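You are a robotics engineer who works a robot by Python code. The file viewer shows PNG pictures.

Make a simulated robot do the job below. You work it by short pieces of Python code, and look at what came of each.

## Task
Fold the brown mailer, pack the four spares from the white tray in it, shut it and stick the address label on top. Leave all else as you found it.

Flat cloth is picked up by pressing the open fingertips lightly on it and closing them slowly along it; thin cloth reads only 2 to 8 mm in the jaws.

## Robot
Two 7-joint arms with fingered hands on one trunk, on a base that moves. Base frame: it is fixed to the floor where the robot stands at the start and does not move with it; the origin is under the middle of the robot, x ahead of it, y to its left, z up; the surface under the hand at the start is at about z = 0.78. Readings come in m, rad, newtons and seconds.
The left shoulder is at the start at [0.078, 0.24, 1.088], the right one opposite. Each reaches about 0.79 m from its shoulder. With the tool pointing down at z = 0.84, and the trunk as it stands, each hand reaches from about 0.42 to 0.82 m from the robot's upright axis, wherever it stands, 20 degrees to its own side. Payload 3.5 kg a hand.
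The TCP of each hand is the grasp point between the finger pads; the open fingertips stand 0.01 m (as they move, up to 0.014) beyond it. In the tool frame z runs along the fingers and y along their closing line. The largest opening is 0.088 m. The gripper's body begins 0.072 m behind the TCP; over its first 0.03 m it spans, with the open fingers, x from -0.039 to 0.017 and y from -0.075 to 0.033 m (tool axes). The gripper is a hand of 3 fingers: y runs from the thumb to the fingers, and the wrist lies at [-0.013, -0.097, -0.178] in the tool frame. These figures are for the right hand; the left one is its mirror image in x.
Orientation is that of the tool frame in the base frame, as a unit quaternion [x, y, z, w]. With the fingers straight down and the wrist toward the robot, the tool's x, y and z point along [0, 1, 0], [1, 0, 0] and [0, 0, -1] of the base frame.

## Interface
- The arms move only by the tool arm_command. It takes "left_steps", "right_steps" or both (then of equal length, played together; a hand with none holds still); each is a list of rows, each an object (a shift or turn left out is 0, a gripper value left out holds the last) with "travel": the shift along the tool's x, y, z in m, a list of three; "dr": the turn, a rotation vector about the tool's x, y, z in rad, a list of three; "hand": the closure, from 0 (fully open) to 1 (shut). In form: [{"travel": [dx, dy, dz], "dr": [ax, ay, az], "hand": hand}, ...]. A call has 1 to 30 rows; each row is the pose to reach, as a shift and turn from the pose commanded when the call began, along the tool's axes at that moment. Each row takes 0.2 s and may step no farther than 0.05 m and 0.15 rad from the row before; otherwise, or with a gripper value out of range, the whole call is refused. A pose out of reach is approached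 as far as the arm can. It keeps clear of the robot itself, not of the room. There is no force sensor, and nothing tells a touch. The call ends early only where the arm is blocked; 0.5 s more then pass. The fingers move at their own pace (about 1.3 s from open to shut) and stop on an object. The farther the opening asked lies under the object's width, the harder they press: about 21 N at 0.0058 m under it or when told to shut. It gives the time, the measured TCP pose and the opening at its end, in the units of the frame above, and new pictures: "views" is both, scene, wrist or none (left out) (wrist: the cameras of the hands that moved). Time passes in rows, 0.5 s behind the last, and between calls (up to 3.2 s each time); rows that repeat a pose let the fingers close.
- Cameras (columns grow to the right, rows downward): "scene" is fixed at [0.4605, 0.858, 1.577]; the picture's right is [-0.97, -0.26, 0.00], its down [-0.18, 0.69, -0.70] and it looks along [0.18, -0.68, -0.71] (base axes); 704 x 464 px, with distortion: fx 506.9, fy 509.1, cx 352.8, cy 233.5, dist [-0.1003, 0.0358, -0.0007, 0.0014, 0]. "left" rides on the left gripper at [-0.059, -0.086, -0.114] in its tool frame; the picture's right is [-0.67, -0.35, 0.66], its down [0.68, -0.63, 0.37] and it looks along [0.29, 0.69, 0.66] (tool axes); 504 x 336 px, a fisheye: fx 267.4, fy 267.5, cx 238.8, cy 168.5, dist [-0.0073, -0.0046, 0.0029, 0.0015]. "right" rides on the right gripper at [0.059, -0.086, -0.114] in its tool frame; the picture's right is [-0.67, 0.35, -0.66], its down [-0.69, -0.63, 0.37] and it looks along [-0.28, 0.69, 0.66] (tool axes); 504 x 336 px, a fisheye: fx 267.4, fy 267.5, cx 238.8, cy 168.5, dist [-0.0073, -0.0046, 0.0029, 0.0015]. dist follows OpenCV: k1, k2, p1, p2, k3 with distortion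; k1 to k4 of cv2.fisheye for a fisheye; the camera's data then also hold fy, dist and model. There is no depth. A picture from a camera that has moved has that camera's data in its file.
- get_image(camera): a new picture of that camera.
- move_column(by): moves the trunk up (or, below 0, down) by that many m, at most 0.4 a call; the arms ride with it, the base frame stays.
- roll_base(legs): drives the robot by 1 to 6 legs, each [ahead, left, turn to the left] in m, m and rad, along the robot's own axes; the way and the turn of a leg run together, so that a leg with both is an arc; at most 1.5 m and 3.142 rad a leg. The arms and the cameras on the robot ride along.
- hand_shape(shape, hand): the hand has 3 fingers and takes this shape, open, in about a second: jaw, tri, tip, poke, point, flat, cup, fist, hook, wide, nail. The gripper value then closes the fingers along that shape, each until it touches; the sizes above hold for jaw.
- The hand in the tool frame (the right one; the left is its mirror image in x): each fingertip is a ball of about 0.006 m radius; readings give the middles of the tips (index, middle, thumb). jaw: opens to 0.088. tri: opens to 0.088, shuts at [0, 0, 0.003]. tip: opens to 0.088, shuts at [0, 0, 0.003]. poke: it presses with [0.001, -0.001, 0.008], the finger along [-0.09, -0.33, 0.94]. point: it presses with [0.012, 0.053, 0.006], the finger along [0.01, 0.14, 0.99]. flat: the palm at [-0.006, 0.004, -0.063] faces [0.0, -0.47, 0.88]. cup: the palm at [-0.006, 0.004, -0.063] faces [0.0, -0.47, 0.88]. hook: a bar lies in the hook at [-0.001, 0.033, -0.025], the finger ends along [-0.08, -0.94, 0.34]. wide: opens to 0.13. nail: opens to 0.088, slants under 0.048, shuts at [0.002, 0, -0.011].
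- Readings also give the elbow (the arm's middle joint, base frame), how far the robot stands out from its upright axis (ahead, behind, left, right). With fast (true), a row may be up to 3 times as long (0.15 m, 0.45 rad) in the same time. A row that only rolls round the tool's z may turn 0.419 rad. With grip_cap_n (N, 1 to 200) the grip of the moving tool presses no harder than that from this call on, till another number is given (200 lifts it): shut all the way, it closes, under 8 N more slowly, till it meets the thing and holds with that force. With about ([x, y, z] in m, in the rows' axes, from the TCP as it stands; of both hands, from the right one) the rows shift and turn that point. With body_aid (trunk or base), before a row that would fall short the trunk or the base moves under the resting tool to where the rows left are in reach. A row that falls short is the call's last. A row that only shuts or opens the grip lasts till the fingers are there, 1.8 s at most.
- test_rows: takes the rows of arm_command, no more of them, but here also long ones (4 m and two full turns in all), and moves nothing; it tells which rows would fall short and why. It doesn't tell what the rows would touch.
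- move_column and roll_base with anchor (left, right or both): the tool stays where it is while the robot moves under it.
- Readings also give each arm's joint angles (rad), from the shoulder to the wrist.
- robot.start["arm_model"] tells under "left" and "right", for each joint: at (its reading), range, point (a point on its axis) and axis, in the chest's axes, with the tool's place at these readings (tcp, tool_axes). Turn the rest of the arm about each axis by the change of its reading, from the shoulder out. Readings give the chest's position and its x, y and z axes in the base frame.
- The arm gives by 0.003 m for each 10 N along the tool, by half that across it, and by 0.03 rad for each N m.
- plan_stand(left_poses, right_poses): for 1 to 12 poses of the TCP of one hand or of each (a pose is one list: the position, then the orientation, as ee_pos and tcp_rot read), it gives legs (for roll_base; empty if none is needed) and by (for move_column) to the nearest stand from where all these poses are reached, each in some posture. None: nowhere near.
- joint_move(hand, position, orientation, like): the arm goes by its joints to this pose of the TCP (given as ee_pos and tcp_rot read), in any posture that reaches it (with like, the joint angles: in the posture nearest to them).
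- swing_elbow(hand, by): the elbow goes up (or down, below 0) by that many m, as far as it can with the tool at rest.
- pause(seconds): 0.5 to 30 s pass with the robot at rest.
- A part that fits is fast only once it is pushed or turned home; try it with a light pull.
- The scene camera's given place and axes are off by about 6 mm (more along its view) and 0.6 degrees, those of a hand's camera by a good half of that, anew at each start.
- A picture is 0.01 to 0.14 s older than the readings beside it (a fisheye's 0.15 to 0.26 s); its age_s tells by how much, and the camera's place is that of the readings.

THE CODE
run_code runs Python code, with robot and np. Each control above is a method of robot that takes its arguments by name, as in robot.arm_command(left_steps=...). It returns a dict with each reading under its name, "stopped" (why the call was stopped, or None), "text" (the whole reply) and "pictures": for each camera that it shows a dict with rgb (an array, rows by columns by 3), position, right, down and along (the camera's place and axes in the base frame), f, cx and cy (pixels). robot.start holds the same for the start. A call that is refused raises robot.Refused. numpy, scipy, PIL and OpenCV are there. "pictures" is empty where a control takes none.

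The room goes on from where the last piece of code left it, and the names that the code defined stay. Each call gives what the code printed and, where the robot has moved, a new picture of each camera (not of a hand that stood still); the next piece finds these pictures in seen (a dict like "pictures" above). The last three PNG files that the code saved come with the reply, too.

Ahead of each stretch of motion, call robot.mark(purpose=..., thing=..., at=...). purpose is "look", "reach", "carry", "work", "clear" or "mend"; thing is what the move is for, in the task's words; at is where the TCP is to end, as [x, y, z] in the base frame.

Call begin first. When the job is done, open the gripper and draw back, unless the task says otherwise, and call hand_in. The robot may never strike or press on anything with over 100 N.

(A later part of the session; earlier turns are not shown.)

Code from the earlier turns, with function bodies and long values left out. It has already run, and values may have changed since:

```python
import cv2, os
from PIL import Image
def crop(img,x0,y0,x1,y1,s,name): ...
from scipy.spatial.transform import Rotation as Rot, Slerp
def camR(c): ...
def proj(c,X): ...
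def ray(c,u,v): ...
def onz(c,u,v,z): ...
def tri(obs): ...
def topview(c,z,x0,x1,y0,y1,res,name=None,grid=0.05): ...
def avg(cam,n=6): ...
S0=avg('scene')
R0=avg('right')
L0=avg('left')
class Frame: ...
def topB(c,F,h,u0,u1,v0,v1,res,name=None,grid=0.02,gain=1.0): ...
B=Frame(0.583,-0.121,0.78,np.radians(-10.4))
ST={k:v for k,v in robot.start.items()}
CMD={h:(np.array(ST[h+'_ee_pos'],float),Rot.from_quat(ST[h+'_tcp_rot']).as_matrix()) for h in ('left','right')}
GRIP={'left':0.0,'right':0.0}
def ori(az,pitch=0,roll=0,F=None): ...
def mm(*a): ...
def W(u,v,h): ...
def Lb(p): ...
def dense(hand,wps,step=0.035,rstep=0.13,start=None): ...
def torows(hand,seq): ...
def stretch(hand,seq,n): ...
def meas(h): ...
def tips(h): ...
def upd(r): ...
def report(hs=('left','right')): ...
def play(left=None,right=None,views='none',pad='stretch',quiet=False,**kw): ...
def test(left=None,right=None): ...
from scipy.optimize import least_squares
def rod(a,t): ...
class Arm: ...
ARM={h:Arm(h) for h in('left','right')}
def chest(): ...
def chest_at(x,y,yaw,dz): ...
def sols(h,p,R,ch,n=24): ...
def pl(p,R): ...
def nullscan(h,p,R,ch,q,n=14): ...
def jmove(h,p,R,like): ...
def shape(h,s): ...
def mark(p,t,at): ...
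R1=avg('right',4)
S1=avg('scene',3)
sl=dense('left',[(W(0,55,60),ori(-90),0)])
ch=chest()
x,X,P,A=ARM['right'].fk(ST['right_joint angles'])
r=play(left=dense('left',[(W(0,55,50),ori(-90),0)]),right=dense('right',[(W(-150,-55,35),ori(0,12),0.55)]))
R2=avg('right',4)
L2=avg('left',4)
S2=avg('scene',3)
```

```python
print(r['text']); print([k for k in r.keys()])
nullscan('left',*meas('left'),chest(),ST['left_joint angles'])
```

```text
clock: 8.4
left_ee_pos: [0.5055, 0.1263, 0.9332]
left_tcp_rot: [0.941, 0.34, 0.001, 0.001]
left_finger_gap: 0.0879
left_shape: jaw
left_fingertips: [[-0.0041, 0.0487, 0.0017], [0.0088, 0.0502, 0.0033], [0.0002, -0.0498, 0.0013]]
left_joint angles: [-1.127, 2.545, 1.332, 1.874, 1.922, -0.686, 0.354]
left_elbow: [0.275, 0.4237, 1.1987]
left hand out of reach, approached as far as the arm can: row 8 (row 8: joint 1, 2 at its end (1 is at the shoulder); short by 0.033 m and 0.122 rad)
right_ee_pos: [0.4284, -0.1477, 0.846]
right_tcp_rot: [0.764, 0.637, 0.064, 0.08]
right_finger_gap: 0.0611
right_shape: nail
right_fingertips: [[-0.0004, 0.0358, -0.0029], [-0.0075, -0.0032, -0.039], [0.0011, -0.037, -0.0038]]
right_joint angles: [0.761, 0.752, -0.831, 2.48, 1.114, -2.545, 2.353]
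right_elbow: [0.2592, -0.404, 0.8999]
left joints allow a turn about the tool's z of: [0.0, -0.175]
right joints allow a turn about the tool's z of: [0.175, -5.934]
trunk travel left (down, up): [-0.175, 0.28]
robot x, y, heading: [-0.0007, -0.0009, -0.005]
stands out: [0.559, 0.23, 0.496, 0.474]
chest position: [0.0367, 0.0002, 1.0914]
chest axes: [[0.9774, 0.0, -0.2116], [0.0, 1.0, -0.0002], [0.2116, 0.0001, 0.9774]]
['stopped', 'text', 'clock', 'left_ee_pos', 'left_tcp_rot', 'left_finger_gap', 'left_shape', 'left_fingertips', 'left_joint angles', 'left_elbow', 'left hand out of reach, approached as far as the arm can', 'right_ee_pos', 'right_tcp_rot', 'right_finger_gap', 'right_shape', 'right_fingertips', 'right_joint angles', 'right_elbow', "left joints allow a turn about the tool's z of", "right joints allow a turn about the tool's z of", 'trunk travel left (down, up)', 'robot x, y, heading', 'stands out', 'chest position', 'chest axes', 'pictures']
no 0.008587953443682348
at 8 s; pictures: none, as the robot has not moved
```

```python
from scipy.ndimage import gaussian_filter1d, map_coordinates
def rays(c,uv):
    uv=np.asarray(uv,float).reshape(-1,2); d=c['dist']
    x=(uv[:,0]-c['cx'])/c['f']; y=(uv[:,1]-c['cy'])/c['fy']
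    if c['model']=='fisheye':
        td=np.hypot(x,y); th=td.copy()
        for i in range(15): th=td/(1+d[0]*th**2+d[1]*th**4+d[2]*th**6+d[3]*th**8)
        return np.stack([x/td*np.sin(th),y/td*np.sin(th),np.cos(th)],-1)
    K=np.array([[c['f'],0,c['cx']],[0,c['fy'],c['cy']],[0,0,1.]])
    q=cv2.undistortPoints(uv[:,None,:],K,np.array(d))[:,0]; p=np.c_[q,np.ones(len(q))]; return p/np.linalg.norm(p,axis=1)[:,None]
CAL={'scene':np.zeros(6),'left':np.zeros(6),'right':np.zeros(6)}
def corr(c,k):
    c=dict(c); R=Rot.from_matrix(camR(c).T).as_matrix(); c['position']=np.array(c['position'])+R@k[:3]; R=R@Rot.from_rotvec(k[3:]).as_matrix()
    c['right'],c['down'],c['along']=R.T; return c
G=dict(a=.123,ae=.1195,b=.0795,ul=.158,ut=.313,vf=.112)
def segs(G):
    o=[]
    for s in(1,-1):
        o+=[('v','a',s,-.02,.02),('v','ae',s,.09,.145),('v','ae',s,-.145,-.09),('v','vf',s,.17,.295),('u','b',s,-.105,.105)]
    return o+[('u','ul',1,-.1,.1),('u','ut',1,-.095,.095)]
def findcre(c,cc,F,G,h,win):
    g=c['rgb'].astype(float)@np.array([.5,.4,.1]); obs=[]
    off=np.arange(-win-.004,win+.004,.00025)
    for ax,key,s,t0,t1 in segs(G):
        for t in np.arange(t0+.005,t1,.012):
            tt=t+np.linspace(-.006,.006,9); O,T=np.meshgrid(s*G[key]+off,tt)
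            P=np.stack([O,T,0*O+h] if ax=='u' else [T,O,0*O+h],-1); uv=proj(cc,F.w(P))
            if uv.min()<2 or uv[...,0].max()>g.shape[1]-3 or uv[...,1].max()>g.shape[0]-3: continue
            col=c['rgb'][uv[...,1].round().astype(int),uv[...,0].round().astype(int)].astype(float)
            if ((col[...,0]-col[...,2])<0.18*col[...,0]).any() or col[...,0].min()<60: continue
            pr=np.log(map_coordinates(g,[uv[...,1],uv[...,0]],order=1).mean(0)); d=gaussian_filter1d(pr,5,order=2,mode='nearest')
            i=16+np.argmax(d[16:-16]); dep=(pr[i-14]+pr[i+14])/2-pr[i]
            if dep<0.025: continue
            obs.append((ax,key,s,uv[4,i]))
    return obs
VIEWS=[('scene',S0),('scene',S1),('right',R0),('right',R1),('right',R2),('left',L0),('left',L2)]
TH=0.002
def calib(VIEWS,wins=(.011,.005,.003)):
    global B
    keys=list(G); nv=len(VIEWS); pv=np.zeros((nv,6))
    for win in wins:
        OB=[findcre(c,corr(corr(c,CAL[n]),pv[i]),B,G,TH,win) for i,(n,c) in enumerate(VIEWS)]
        RY=[rays(c,[o[3] for o in ob]) for (n,c),ob in zip(VIEWS,OB)]
        def un(x): return Frame(*x[:4]),dict(zip(keys,x[4:10])),dict(zip(('scene','left','right'),x[10:28].reshape(3,6))),x[28:].reshape(nv,6)
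        def res(x):
            F,g,K,pv=un(x); o=[]
            for i,((n,c),ob,ry) in enumerate(zip(VIEWS,OB,RY)):
                cc=corr(corr(c,K[n]),pv[i]); w=ry@camR(cc); t=(F.o[2]+TH-cc['position'][2])/w[:,2]; P=F.l(cc['position']+w*t[:,None])
                e=np.array([P[j,0 if q[0]=='u' else 1]-q[2]*g[q[1]] for j,q in enumerate(ob)])
                o.append(np.arcsinh(e/(0.4*t/c['f']/np.sqrt(np.abs(w[:,2])))/1.5)*1.5)
            o+=[K['scene']/np.r_[[.005]*3,[.007]*3],K['left']/np.r_[[.0025]*3,[.004]*3],K['right']/np.r_[[.0025]*3,[.004]*3],(pv/np.r_[[.0003]*3,[.001]*3]).ravel()]
            return np.concatenate(o)
        x0=np.r_[B.o,B.yaw,[G[k] for k in keys],CAL['scene'],CAL['left'],CAL['right'],pv.ravel()]
        s=least_squares(res,x0,x_scale=0.001); B,g,K,pv=un(s.x); G.update(g); CAL.update(K)
        sd=np.sqrt(np.diag(np.linalg.inv(s.jac.T@s.jac)))
        print([len(o) for o in OB],'rms',np.sqrt(np.mean(s.fun**2)).round(2),B.o,np.degrees(B.yaw),'sd',sd[:4])
    print({k:round(v*1000,1) for k,v in G.items()}); print(CAL)
calib(VIEWS)
def C(c,n): return corr(c,CAL[n])
topB(C(R2,'right'),B,TH,-0.2,0.2,-0.2,0.2,0.0004,'a.png',gain=1.3);topB(C(L2,'left'),B,TH,-0.2,0.2,-0.1,0.3,0.0004,'b.png',gain=1.3);
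```

```text
[109, 108, 104, 70, 67, 29, 54] rms 0.35 [ 0.5815 -0.1186  0.7765] -10.582286316895727 sd [0.0011 0.0014 0.0016 0.0025]
[110, 109, 107, 73, 74, 33, 56] rms 0.33 [ 0.5815 -0.1185  0.7766] -10.591576059822707 sd [0.0011 0.0014 0.0016 0.0025]
[110, 109, 107, 73, 75, 33, 56] rms 0.33 [ 0.5814 -0.1185  0.7767] -10.586552889172458 sd [0.0011 0.0014 0.0016 0.0025]
{'a': np.float64(123.8), 'ae': np.float64(120.3), 'b': np.float64(79.3), 'ul': np.float64(157.3), 'ut': np.float64(312.0), 'vf': np.float64(112.0)}
{'scene': array([-0.0018, -0.0007,  0.0014, -0.0057, -0.0048, -0.0006]), 'left': array([-0.0001,  0.0016,  0.0029, -0.0015, -0.0005, -0.0039]), 'right': array([-0.0024, -0.002 , -0.0001, -0.0097, -0.0032,  0.0029])}
at 8 s; pictures: a.png, b.png
```

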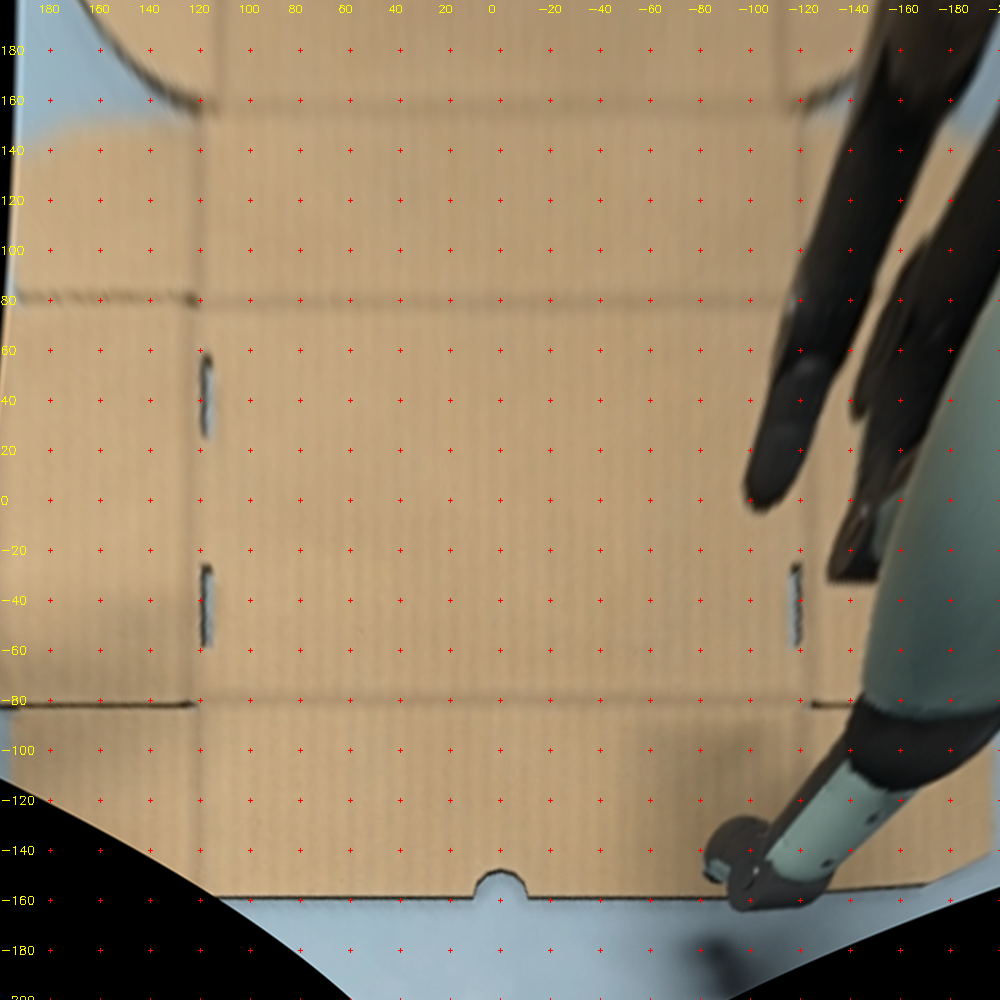

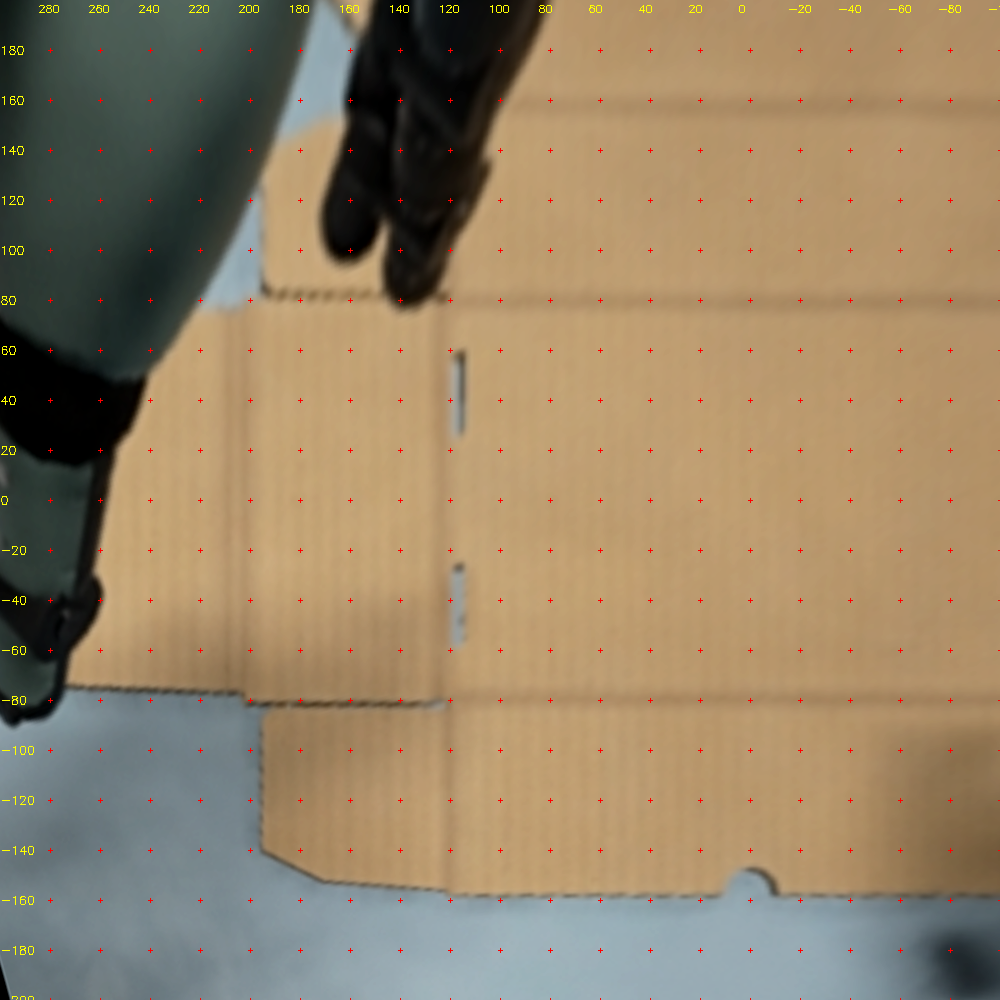

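```python
def sync(h): CMD[h]=meas(h)
_play0=play
def play(left=None,right=None,views='none',pad='stretch',quiet=False,**kw):
    seqs={h:s for h,s in(('left',left),('right',right)) if s}
    n=max(len(s) for s in seqs.values())
    for h in seqs:
        seqs[h]=stretch(h,seqs[h],n) if pad=='stretch' else list(seqs[h])+[seqs[h][-1]]*(n-len(seqs[h]))
    nch=int(np.ceil(n/30)); sz=int(np.ceil(n/nch))
    for i in range(0,n,sz):
        a={h+'_steps':torows(h,s[i:i+sz]) for h,s in seqs.items()}
        if views!='none' and i+sz>=n: a['views']=views
        r=robot.arm_command(**a,**kw); upd(r)
        for h,s in seqs.items():
            e=s[i:i+sz][-1]; CMD[h]=(np.array(e[0]),e[1]); GRIP[h]=float(np.clip(e[2],0,1))
        std=('clock','left_','right_','trunk travel','robot x','stands out','chest ')
        extra=[l for l in r['text'].split('\n') if not l.startswith(std)]
        if extra: print('EXTRA',extra)
        if r['stopped'] or any('out of reach' in l or 'short' in l for l in extra):
            print('STOPPED',r['stopped']); report(); raise RuntimeError('stopped')
    if not quiet: report(tuple(seqs))
    return r
sync('right'); GRIP['right']=0.55*8/14
nullscan('left',W(0,55,60),ori(-90),chest(),np.array([1.3,0.7,-0.8,1.4,2.1,-1.7,0]),n=5)
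mark('reach','base panel of the brown mailer',W(0,55,70))
jmove('left',W(0,55,70),ori(-90),[1.6,0.75,-1.1,1.1,2.3,-1.6,0.0]); sync('left')
L3=avg('left',4); R3=avg('right',2)
```

```text
[ 1.76  0.31 -1.66  0.71  2.83 -1.22 -0.96] elbow [0.4  0.19 1.08]
    [ 1.71  0.31 -1.53  0.71  2.69 -1.26 -0.9 ] elbow [0.39 0.19 1.07]
    [ 1.65  0.3  -1.33  0.71  2.5  -1.33 -0.82] elbow [0.39 0.2  1.06]
    [ 1.58  0.27 -1.13  0.7   2.32 -1.42 -0.76] elbow [0.39 0.2  1.04]
    [ 1.52  0.23 -0.93  0.7   2.15 -1.52 -0.7 ] elbow [0.39 0.19 1.03]
    [ 1.47  0.18 -0.72  0.7   1.98 -1.62 -0.66] elbow [0.38 0.19 1.01]
    [ 1.43  0.12 -0.51  0.69  1.81 -1.72 -0.63] elbow [0.38 0.17 1.  ]
    [ 1.4   0.05 -0.3   0.69  1.64 -1.83 -0.61] elbow [0.37 0.16 0.99]
    [ 1.38 -0.03 -0.08  0.69  1.47 -1.92 -0.62] elbow [0.36 0.15 0.98]
    [ 1.39 -0.1   0.13  0.69  1.29 -1.99 -0.63] elbow [0.36 0.13 0.98]
    [ 1.4  -0.17  0.35  0.69  1.11 -2.05 -0.67] elbow [0.35 0.12 0.98]
left tcpB [ 0.3 55.1 69.9] meas-cmd(B,mm) [ 0.3  0.1 -0.1] rot err deg [-0.   0.1 -0.1] gap 0.088 tipsB [[-3.8, 6.4, 68.2], [9.1, 4.8, 66.6], [0.6, 104.9, 68.6]]
[1.503, 0.241, -0.873, 0.747, 2.103, -1.555, -0.651] [0.3869, 0.1951, 1.0239]
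at 13 s; pictures: scene, left
```

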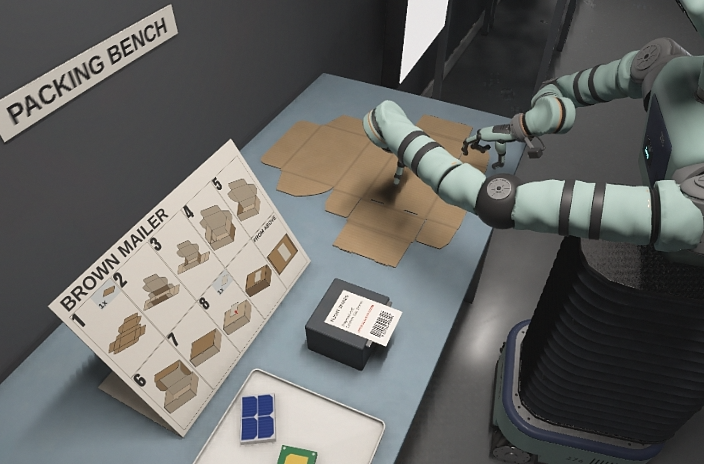

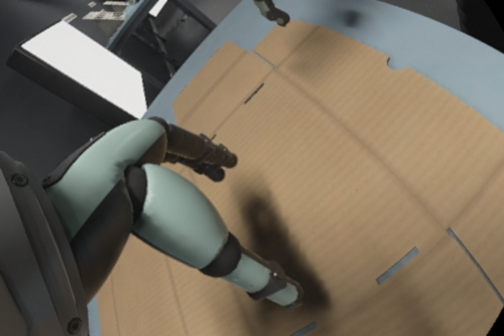

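```python
VIEWS+=[('left',L3)]; calib(VIEWS,wins=(.004,.003))
sl=dense('left',[(W(0,55,20),ori(-90,1),0,0.025),(W(0,55,8),ori(-90,1),0,0.005)])
sr=dense('right',[(W(-146,-55,22),ori(0,12),0.55)])
test(left=sl,right=sr)
mark('reach','brown mailer: hold base panel, thumb to the front wall',W(0,55,8))
r=play(left=sl,right=sr)
print(ST['right_fingertips'],ST['left_fingertips'],ST['left_joint angles'])
R4=avg('right',4); L4=avg('left',2); S4=avg('scene',3)
crop(R4['rgb'],150,150,350,336,6,'a.png'); crop(S4['rgb'],430,90,570,200,8,'c.png')
```

```text
[110, 109, 107, 73, 74, 33, 56, 40] rms 0.35 [ 0.5807 -0.1197  0.7765] -10.617093006928188 sd [0.0007 0.0008 0.0015 0.0023]
[110, 109, 107, 73, 75, 33, 55, 45] rms 0.34 [ 0.5807 -0.1198  0.7764] -10.612325725669985 sd [0.0007 0.0008 0.0015 0.0023]
{'a': np.float64(124.0), 'ae': np.float64(120.5), 'b': np.float64(79.4), 'ul': np.float64(157.4), 'ut': np.float64(312.2), 'vf': np.float64(112.1)}
{'scene': array([-0.0014, -0.0012,  0.0016, -0.0055, -0.0044, -0.0003]), 'left': array([ 0.0007,  0.0012,  0.0033, -0.0004,  0.0013, -0.0037]), 'right': array([-0.0016, -0.0007, -0.0003, -0.0103, -0.0032,  0.0031])}
left_steps every row is in reach
left fingertips at the last pose, as now bent (base frame): [[0.577, -0.113, 0.783], [0.59, -0.117, 0.782], [0.6, -0.017, 0.783]]
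right_steps every row is in reach
right fingertips at the last pose, as now bent (base frame): [[0.46, -0.153, 0.809], [0.414, -0.152, 0.836], [0.39, -0.139, 0.795]]
EXTRA ["left joints allow a turn about the tool's z of: [0.0, -2.618]", "right joints allow a turn about the tool's z of: [1.047, -1.571]"]
left tcpB [ 0.8 53.6 14.1] meas-cmd(B,mm) [ 0.8 -1.4  6.1] rot err deg [-0.8 -0.3 -0.1] gap 0.0819 tipsB [[-3.3, 4.9, 13.9], [9.6, 3.3, 12.4], [0.9, 104.8, 11.2]]
right tcpB [-145.9  -56.2   24.4] meas-cmd(B,mm) [ 0.1 -1.2  2.4] rot err deg [ 0.2 -0.2  0. ] gap 0.0408 tipsB [[-123.1, -55.1, 40.6], [-156.7, -63.2, 63.0], [-173.2, -56.3, 30.4]]
[[0.0011, 0.0257, -0.011], [-0.0069, -0.0024, -0.0401], [-0.0001, -0.0254, -0.0117]] [[-0.0041, 0.0487, 0.0017], [0.0088, 0.0502, 0.0033], [0.0, -0.0512, 0.0012]] [1.445, 0.152, -0.843, 0.572, 2.053, -1.473, -0.848]
at 16 s; pictures: scene, right, left, a.png, c.png
```

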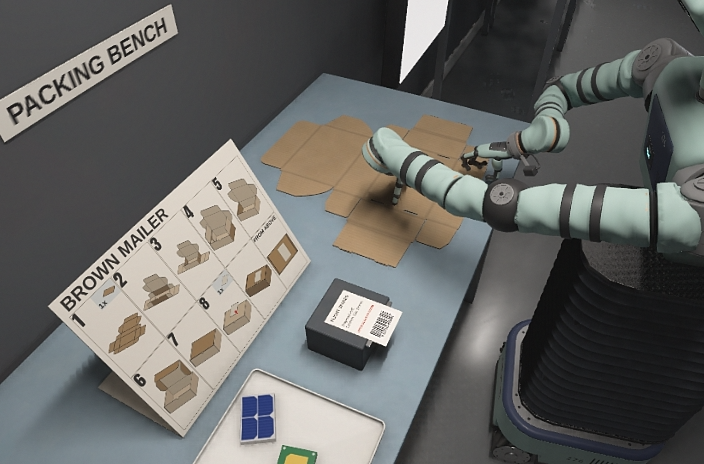

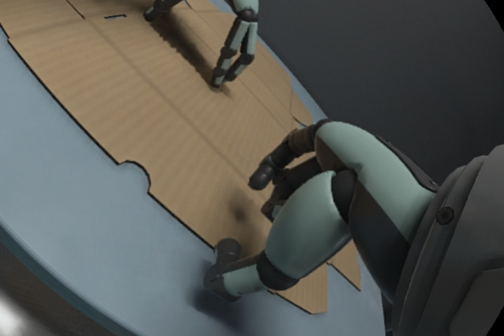

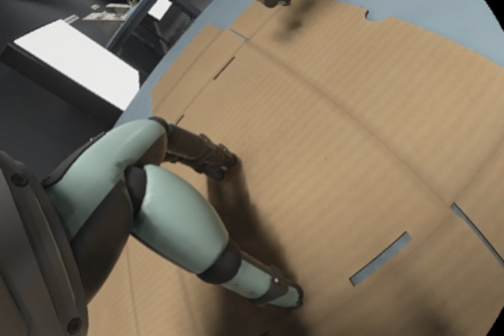

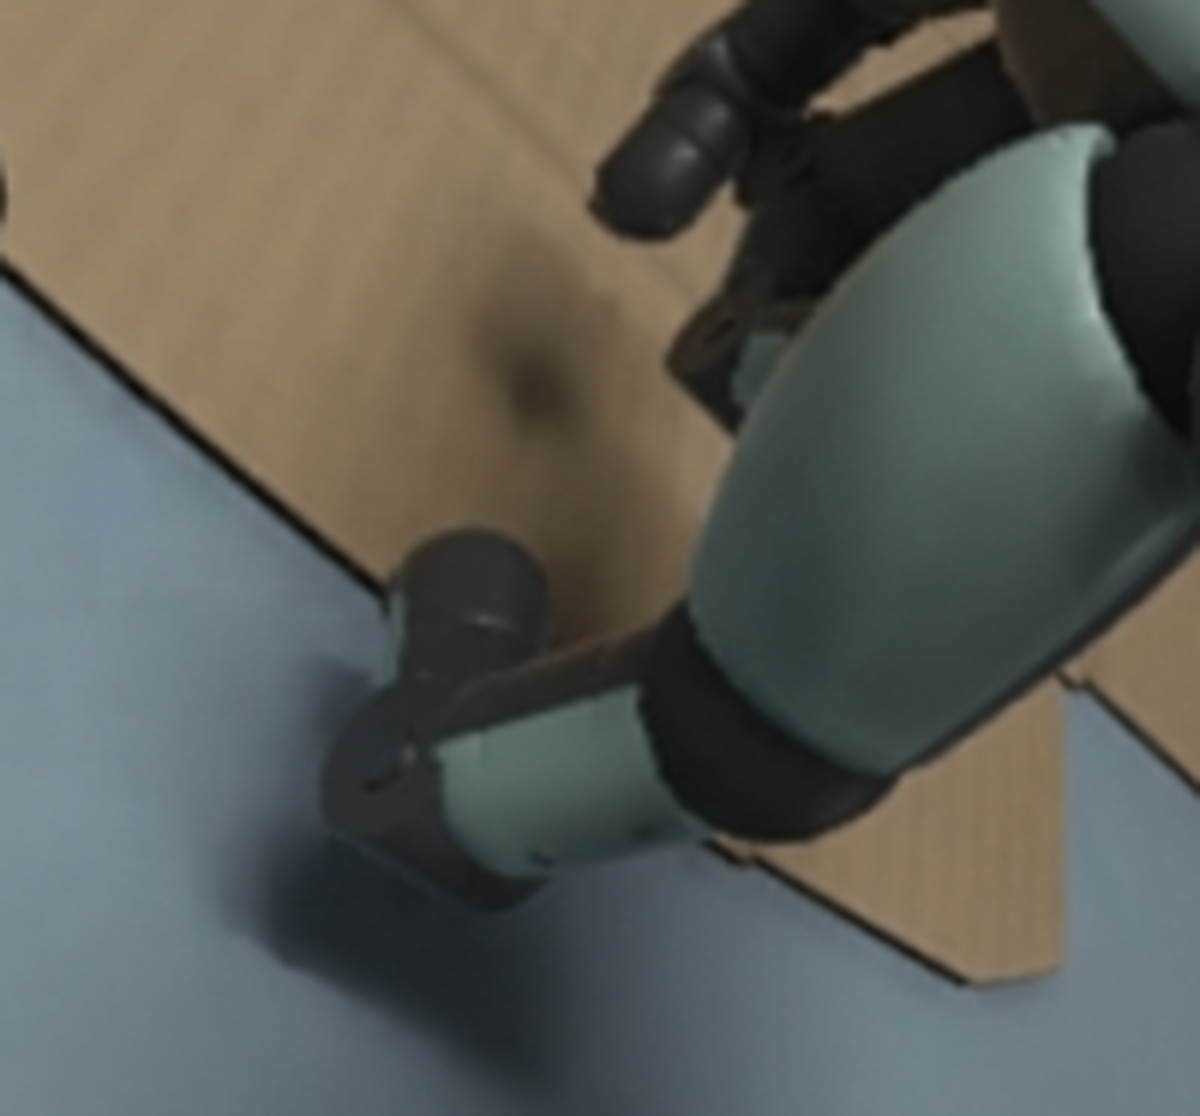

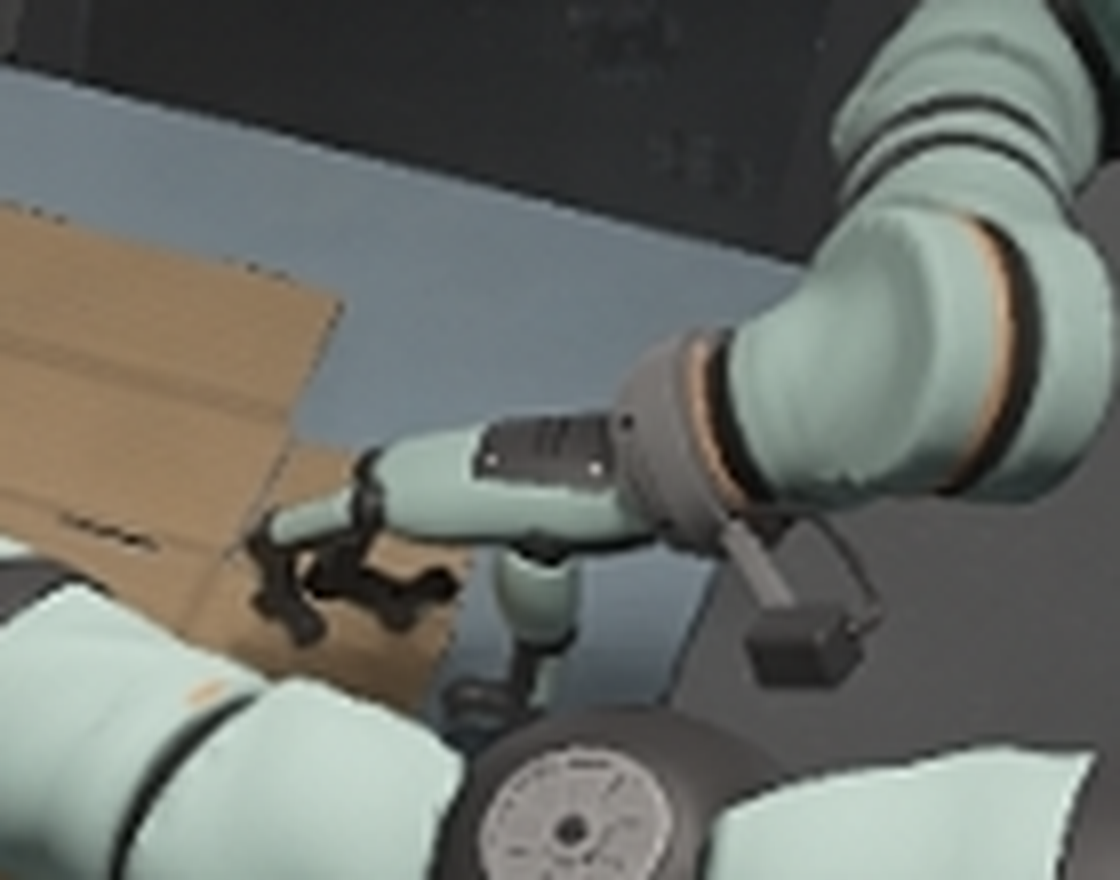

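```python
import inspect
ZPRI=0.7795
def calib(VIEWS,wins=(.004,.003)):
    global B
    keys=list(G); nv=len(VIEWS); pv=np.zeros((nv,6))
    for win in wins:
        OB=[findcre(c,corr(corr(c,CAL[n]),pv[i]),B,G,TH,win) for i,(n,c) in enumerate(VIEWS)]
        RY=[rays(c,[o[3] for o in ob]) for (n,c),ob in zip(VIEWS,OB)]
        def un(x): return Frame(*x[:4]),dict(zip(keys,x[4:10])),dict(zip(('scene','left','right'),x[10:28].reshape(3,6))),x[28:].reshape(nv,6)
        def res(x):
            F,g,K,pv=un(x); o=[[(x[2]-ZPRI)/0.0005]]
            for i,((n,c),ob,ry) in enumerate(zip(VIEWS,OB,RY)):
                cc=corr(corr(c,K[n]),pv[i]); w=ry@camR(cc); t=(F.o[2]+TH-cc['position'][2])/w[:,2]; P=F.l(cc['position']+w*t[:,None])
                e=np.array([P[j,0 if q[0]=='u' else 1]-q[2]*g[q[1]] for j,q in enumerate(ob)])
                o.append(np.arcsinh(e/(0.25*t/c['f']/np.sqrt(np.abs(w[:,2])))/1.5)*1.5)
            o+=[K['scene']/np.r_[[.005]*3,[.007]*3],K['left']/np.r_[[.0025]*3,[.005]*3],K['right']/np.r_[[.0025]*3,[.005]*3],(pv/np.r_[[.0003]*3,[.001]*3]).ravel()]
            return np.concatenate(o)
        x0=np.r_[B.o,B.yaw,[G[k] for k in keys],CAL['scene'],CAL['left'],CAL['right'],pv.ravel()]
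        s=least_squares(res,x0,x_scale=0.001); B,g,K,pv=un(s.x); G.update(g); CAL.update(K)
        sd=np.sqrt(np.diag(np.linalg.inv(s.jac.T@s.jac)))
        print([len(o) for o in OB],'rms',np.sqrt(np.mean(s.fun**2)).round(2),B.o,np.degrees(B.yaw),'sd',sd[:4])
    print({k:round(float(v)*1000,1) for k,v in G.items()}); print(CAL)
VIEWS+=[('right',R4),('left',L4)]; calib(VIEWS)
def overlay(c,n,box,s,name,pts=(),lines=(),balls=()):
    cc=C(c,n); x0,y0,x1,y1=box
    im=np.array(Image.fromarray(np.asarray(c['rgb']).astype(np.uint8)).crop(box).resize((int((x1-x0)*s),int((y1-y0)*s)),Image.LANCZOS))
    f=lambda X:((proj(cc,X)+0.5-[x0,y0])*s-0.5)
    for p in pts: cv2.drawMarker(im,tuple(int(a) for a in f(p).round()),(255,0,0),cv2.MARKER_CROSS,9,1)
    for L in lines:
        L=np.asarray(L); P=np.concatenate([np.linspace(a,b,12) for a,b in zip(L[:-1],L[1:])]); q=f(P)
        ok=proj(cc,P)[:,0]>-1000
        for i in range(len(q)-1):
            if ok[i] and ok[i+1]: cv2.line(im,tuple(int(a) for a in q[i].round()),tuple(int(a) for a in q[i+1].round()),(0,255,0),1,cv2.LINE_AA)
    for p in balls:
        d=p-cc['position']; e=np.cross(d,[0.3,0.5,1]); e/=np.linalg.norm(e); e2=np.cross(d,e); e2/=np.linalg.norm(e2); t=np.linspace(0,6.284,30)[:,None]
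        cv2.polylines(im,[f(p+0.006*(np.cos(t)*e+np.sin(t)*e2)).round().astype(np.int32)],False,(255,255,0),1,cv2.LINE_AA)
    Image.fromarray(im).save(name)
allt=list(tips('left'))+list(tips('right'))
overlay(R4,'right',(120,0,340,320),4,'a.png',balls=allt,lines=[[W(-157.4,100,2),W(-157.4,-120,2)]])
overlay(L4,'left',(180,120,340,320),6,'b.png',balls=allt)
report()
```

```text
[110, 109, 107, 73, 74, 33, 56, 44, 47, 38] rms 0.51 [ 0.5795 -0.1192  0.7792] -10.65730889274085 sd [0.0005 0.0007 0.0005 0.0023]
[110, 110, 107, 73, 75, 33, 56, 45, 47, 38] rms 0.51 [ 0.5794 -0.1192  0.7792] -10.666354466446473 sd [0.0005 0.0007 0.0005 0.0023]
{'a': 123.5, 'ae': 120.0, 'b': 79.1, 'ul': 156.8, 'ut': 311.0, 'vf': 111.7}
{'scene': array([-0.0011, -0.0029,  0.0039, -0.0054, -0.0034,  0.0004]), 'left': array([ 0.    ,  0.0004,  0.002 ,  0.0001,  0.0017, -0.003 ]), 'right': array([-0.0011, -0.0018, -0.0019, -0.0112, -0.0028,  0.0034])}
left tcpB [ 2.2 53.2 11.3] meas-cmd(B,mm) [ 0.8 -1.4  6.1] rot err deg [-0.8 -0.3 -0.1] gap 0.0819 tipsB [[-1.9, 4.4, 11.1], [11.0, 2.9, 9.6], [2.2, 104.3, 8.4]]
right tcpB [-144.4  -56.8   21.6] meas-cmd(B,mm) [ 0.1 -1.2  2.4] rot err deg [ 0.2 -0.2  0. ] gap 0.0408 tipsB [[-121.6, -55.7, 37.8], [-155.2, -63.8, 60.2], [-171.7, -56.9, 27.6]]
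at 16 s; pictures: a.png, b.png
```

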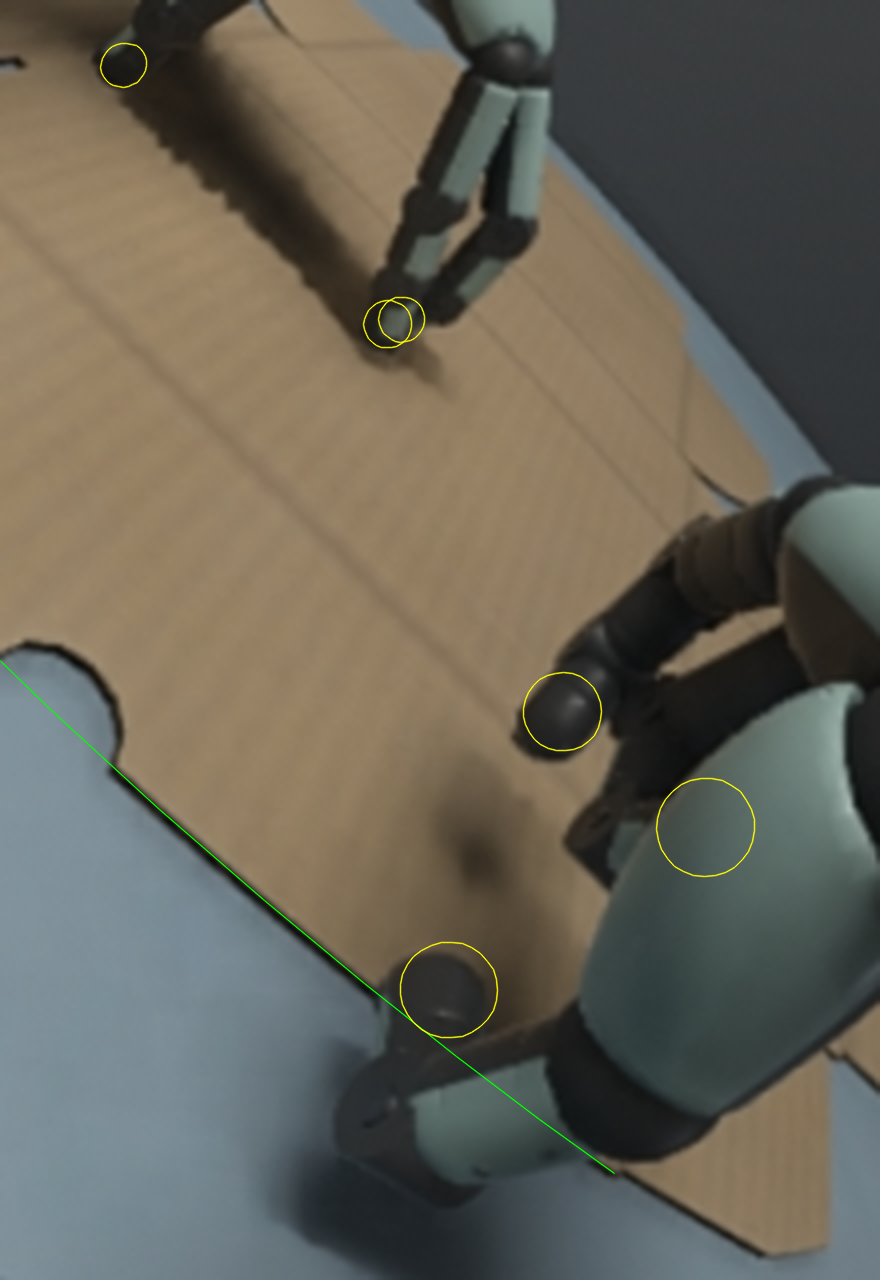

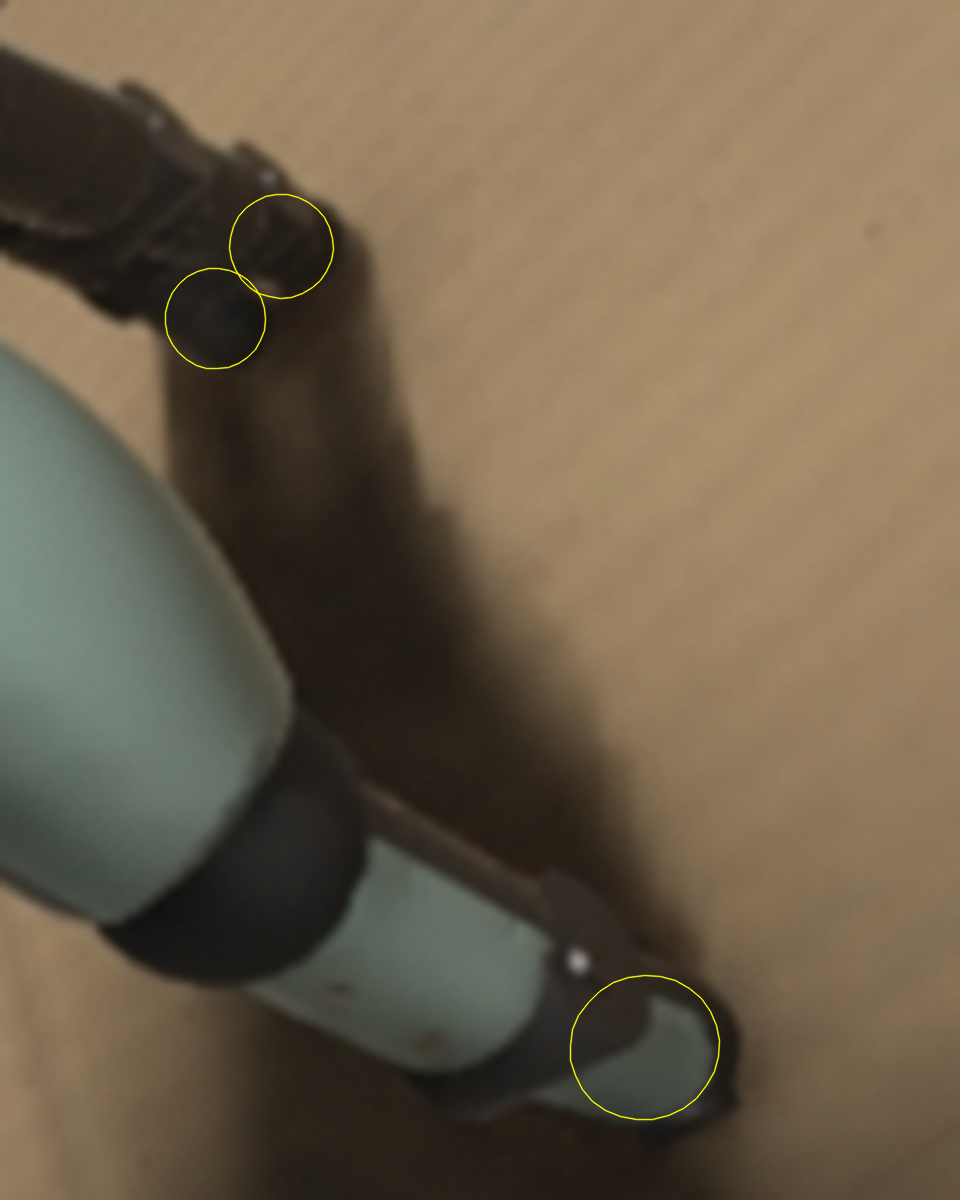

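```python
def at(X,R,loc): return np.asarray(X)-R@np.asarray(loc)
TN=np.array([-0.0001,-0.0254,-0.0117])
OFF=np.array([0,-1.2,2.4])
Rr=ori(0,10)
def thumb(u,v,h,R): return at(W(u-OFF[0],v-OFF[1],h-OFF[2]),R,TN)
mark('reach','front wall of the brown mailer',thumb(-170,-56,6,Rr))
r=play(right=dense('right',[(thumb(-170,-56,12,Rr),Rr,None,0.01),(thumb(-170,-56,6,Rr),Rr,None,0.003)]))
report(('left',)); print(ST['right_fingertips'])
R5=avg('right',3); overlay(R5,'right',(150,200,290,336),8,'a.png')
```

```text
EXTRA ["right joints allow a turn about the tool's z of: [1.047, -1.571]"]
right tcpB [-143.5  -54.9   -0.3] meas-cmd(B,mm) [-0.6 -0.2  3.2] rot err deg [0.3 0.1 0.2] gap 0.0408 tipsB [[-120.1, -53.8, 14.9], [-152.8, -62.0, 38.7], [-169.7, -55.3, 7.2]]
left tcpB [ 0.4 55.6 11.2] meas-cmd(B,mm) [-0.9  1.   6. ] rot err deg [-0.8 -0.4 -0.2] gap 0.0878 tipsB [[-3.8, 6.9, 11.0], [10.4, 5.6, 9.0], [0.6, 105.7, 9.3]]
[[0.0011, 0.0257, -0.011], [-0.0069, -0.0024, -0.0401], [-0.0003, -0.0245, -0.0119]]
at 17 s; pictures: scene, right, left, a.png
```

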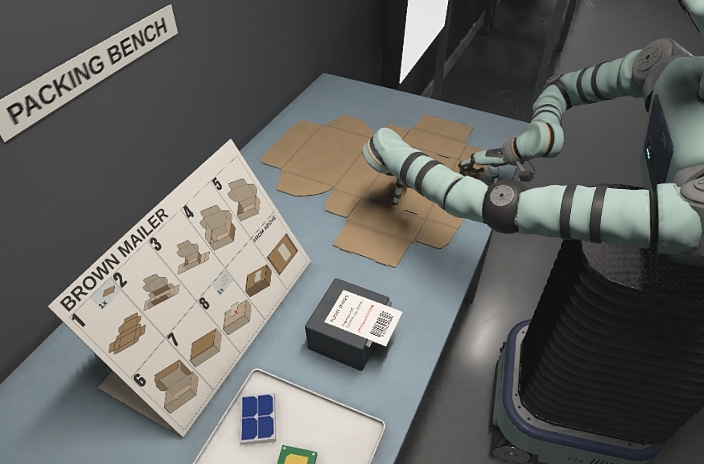

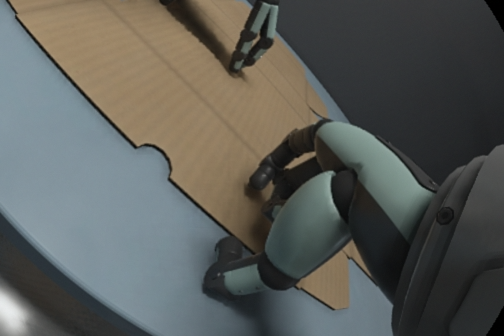

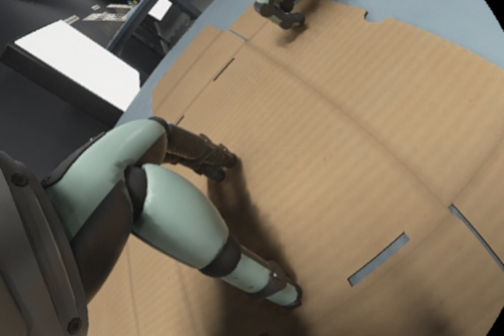

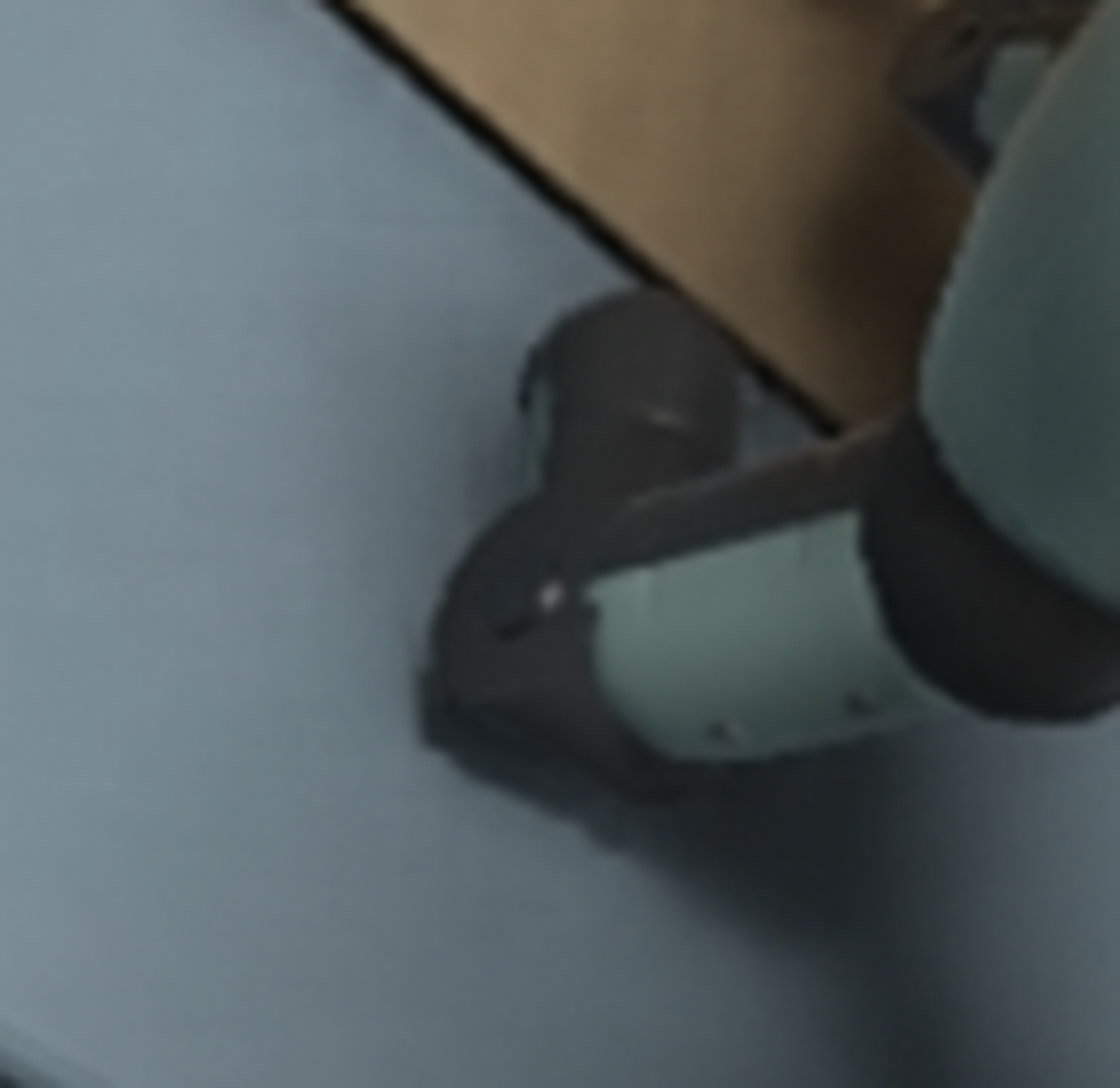

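```python
def ontool(c,n,p,R,u,v,x):
    cc=C(c,n); w=ray(cc,u,v)@R; o=(cc['position']-p)@R; return ((o+w*(x-o[0])/w[0])*1000).round(1)
p,R=meas('right')
for nm,(a,b),x in [('screw',(551,596),.006),('knuckle low',(425,735),.006),('knuckle left',(425,670),.006),('nail tip',(525,365),.004),('nail base',(540,490),.004),('tip front',(650,290),0),('tipcentre',(635,385),0),('knuckle back',(640,800),0)]:
    print(nm,ontool(R5,'right',p,R,150+(a+.5)/8-.5,200+(b+.5)/8-.5,x))
crop(R1['rgb'],150,220,290,336,8,'b.png')
```

```text
screw [  6.  -44.5 -22.7]
knuckle low [  6.  -53.  -17.1]
knuckle left [  6.  -48.8 -14. ]
nail tip [  4.  -24.2  -4.3]
nail base [  4.  -35.1 -13.2]
tip front [  0.  -15.8  -7.8]
tipcentre [  0.  -24.2 -11.1]
knuckle back [  0.  -53.6 -28.9]
at 17 s; pictures: b.png
```

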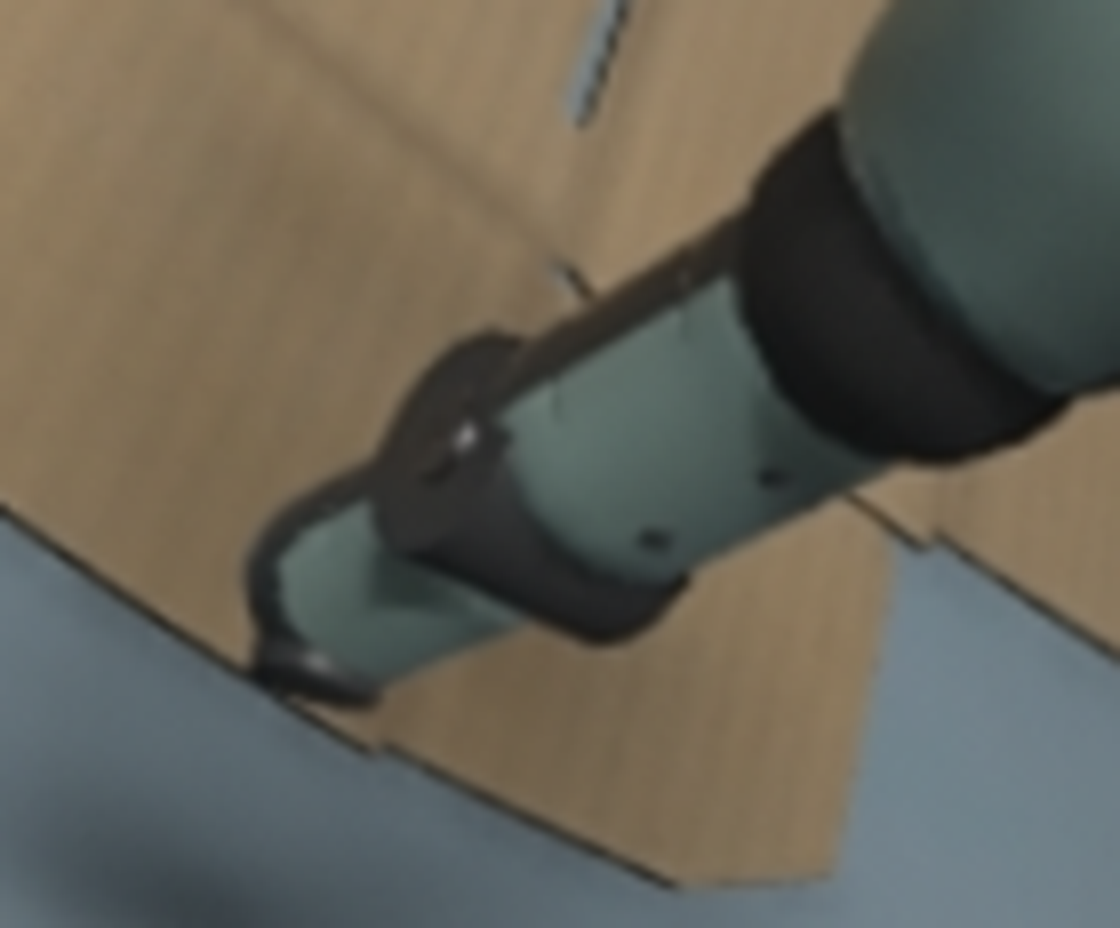

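```python
mark('work','front wall of the brown mailer',thumb(-150,-56,4,Rr))
r=play(right=dense('right',[(thumb(-168,-56,4,Rr),Rr,None,0.004),(thumb(-150,-56,4,Rr),Rr,None,0.004)]))
report(('left',)); print(ST['right_fingertips'])
R5=avg('right',3); overlay(R5,'right',(100,130,330,336),5,'a.png',lines=[[W(-157,100,2),W(-157,-120,2)]])
```

```text
EXTRA ["right joints allow a turn about the tool's z of: [1.047, -1.396]"]
right tcpB [-127.8  -54.     1. ] meas-cmd(B,mm) [-4.9  0.7  6.5] rot err deg [0.5 0.6 0.3] gap 0.0406 tipsB [[-104.3, -53.0, 16.0], [-136.7, -61.3, 40.1], [-158.0, -53.7, 7.1]]
left tcpB [ 1.2 54.5 10.9] meas-cmd(B,mm) [-0.1 -0.   5.7] rot err deg [-0.3 -0.4 -0.1] gap 0.0819 tipsB [[-2.9, 5.8, 10.3], [10.0, 2.0, 9.9], [1.5, 105.3, 8.6]]
[[0.0011, 0.0257, -0.011], [-0.0069, -0.0024, -0.0401], [0.0005, -0.0288, -0.011]]
at 20 s; pictures: scene, right, left, a.png
```

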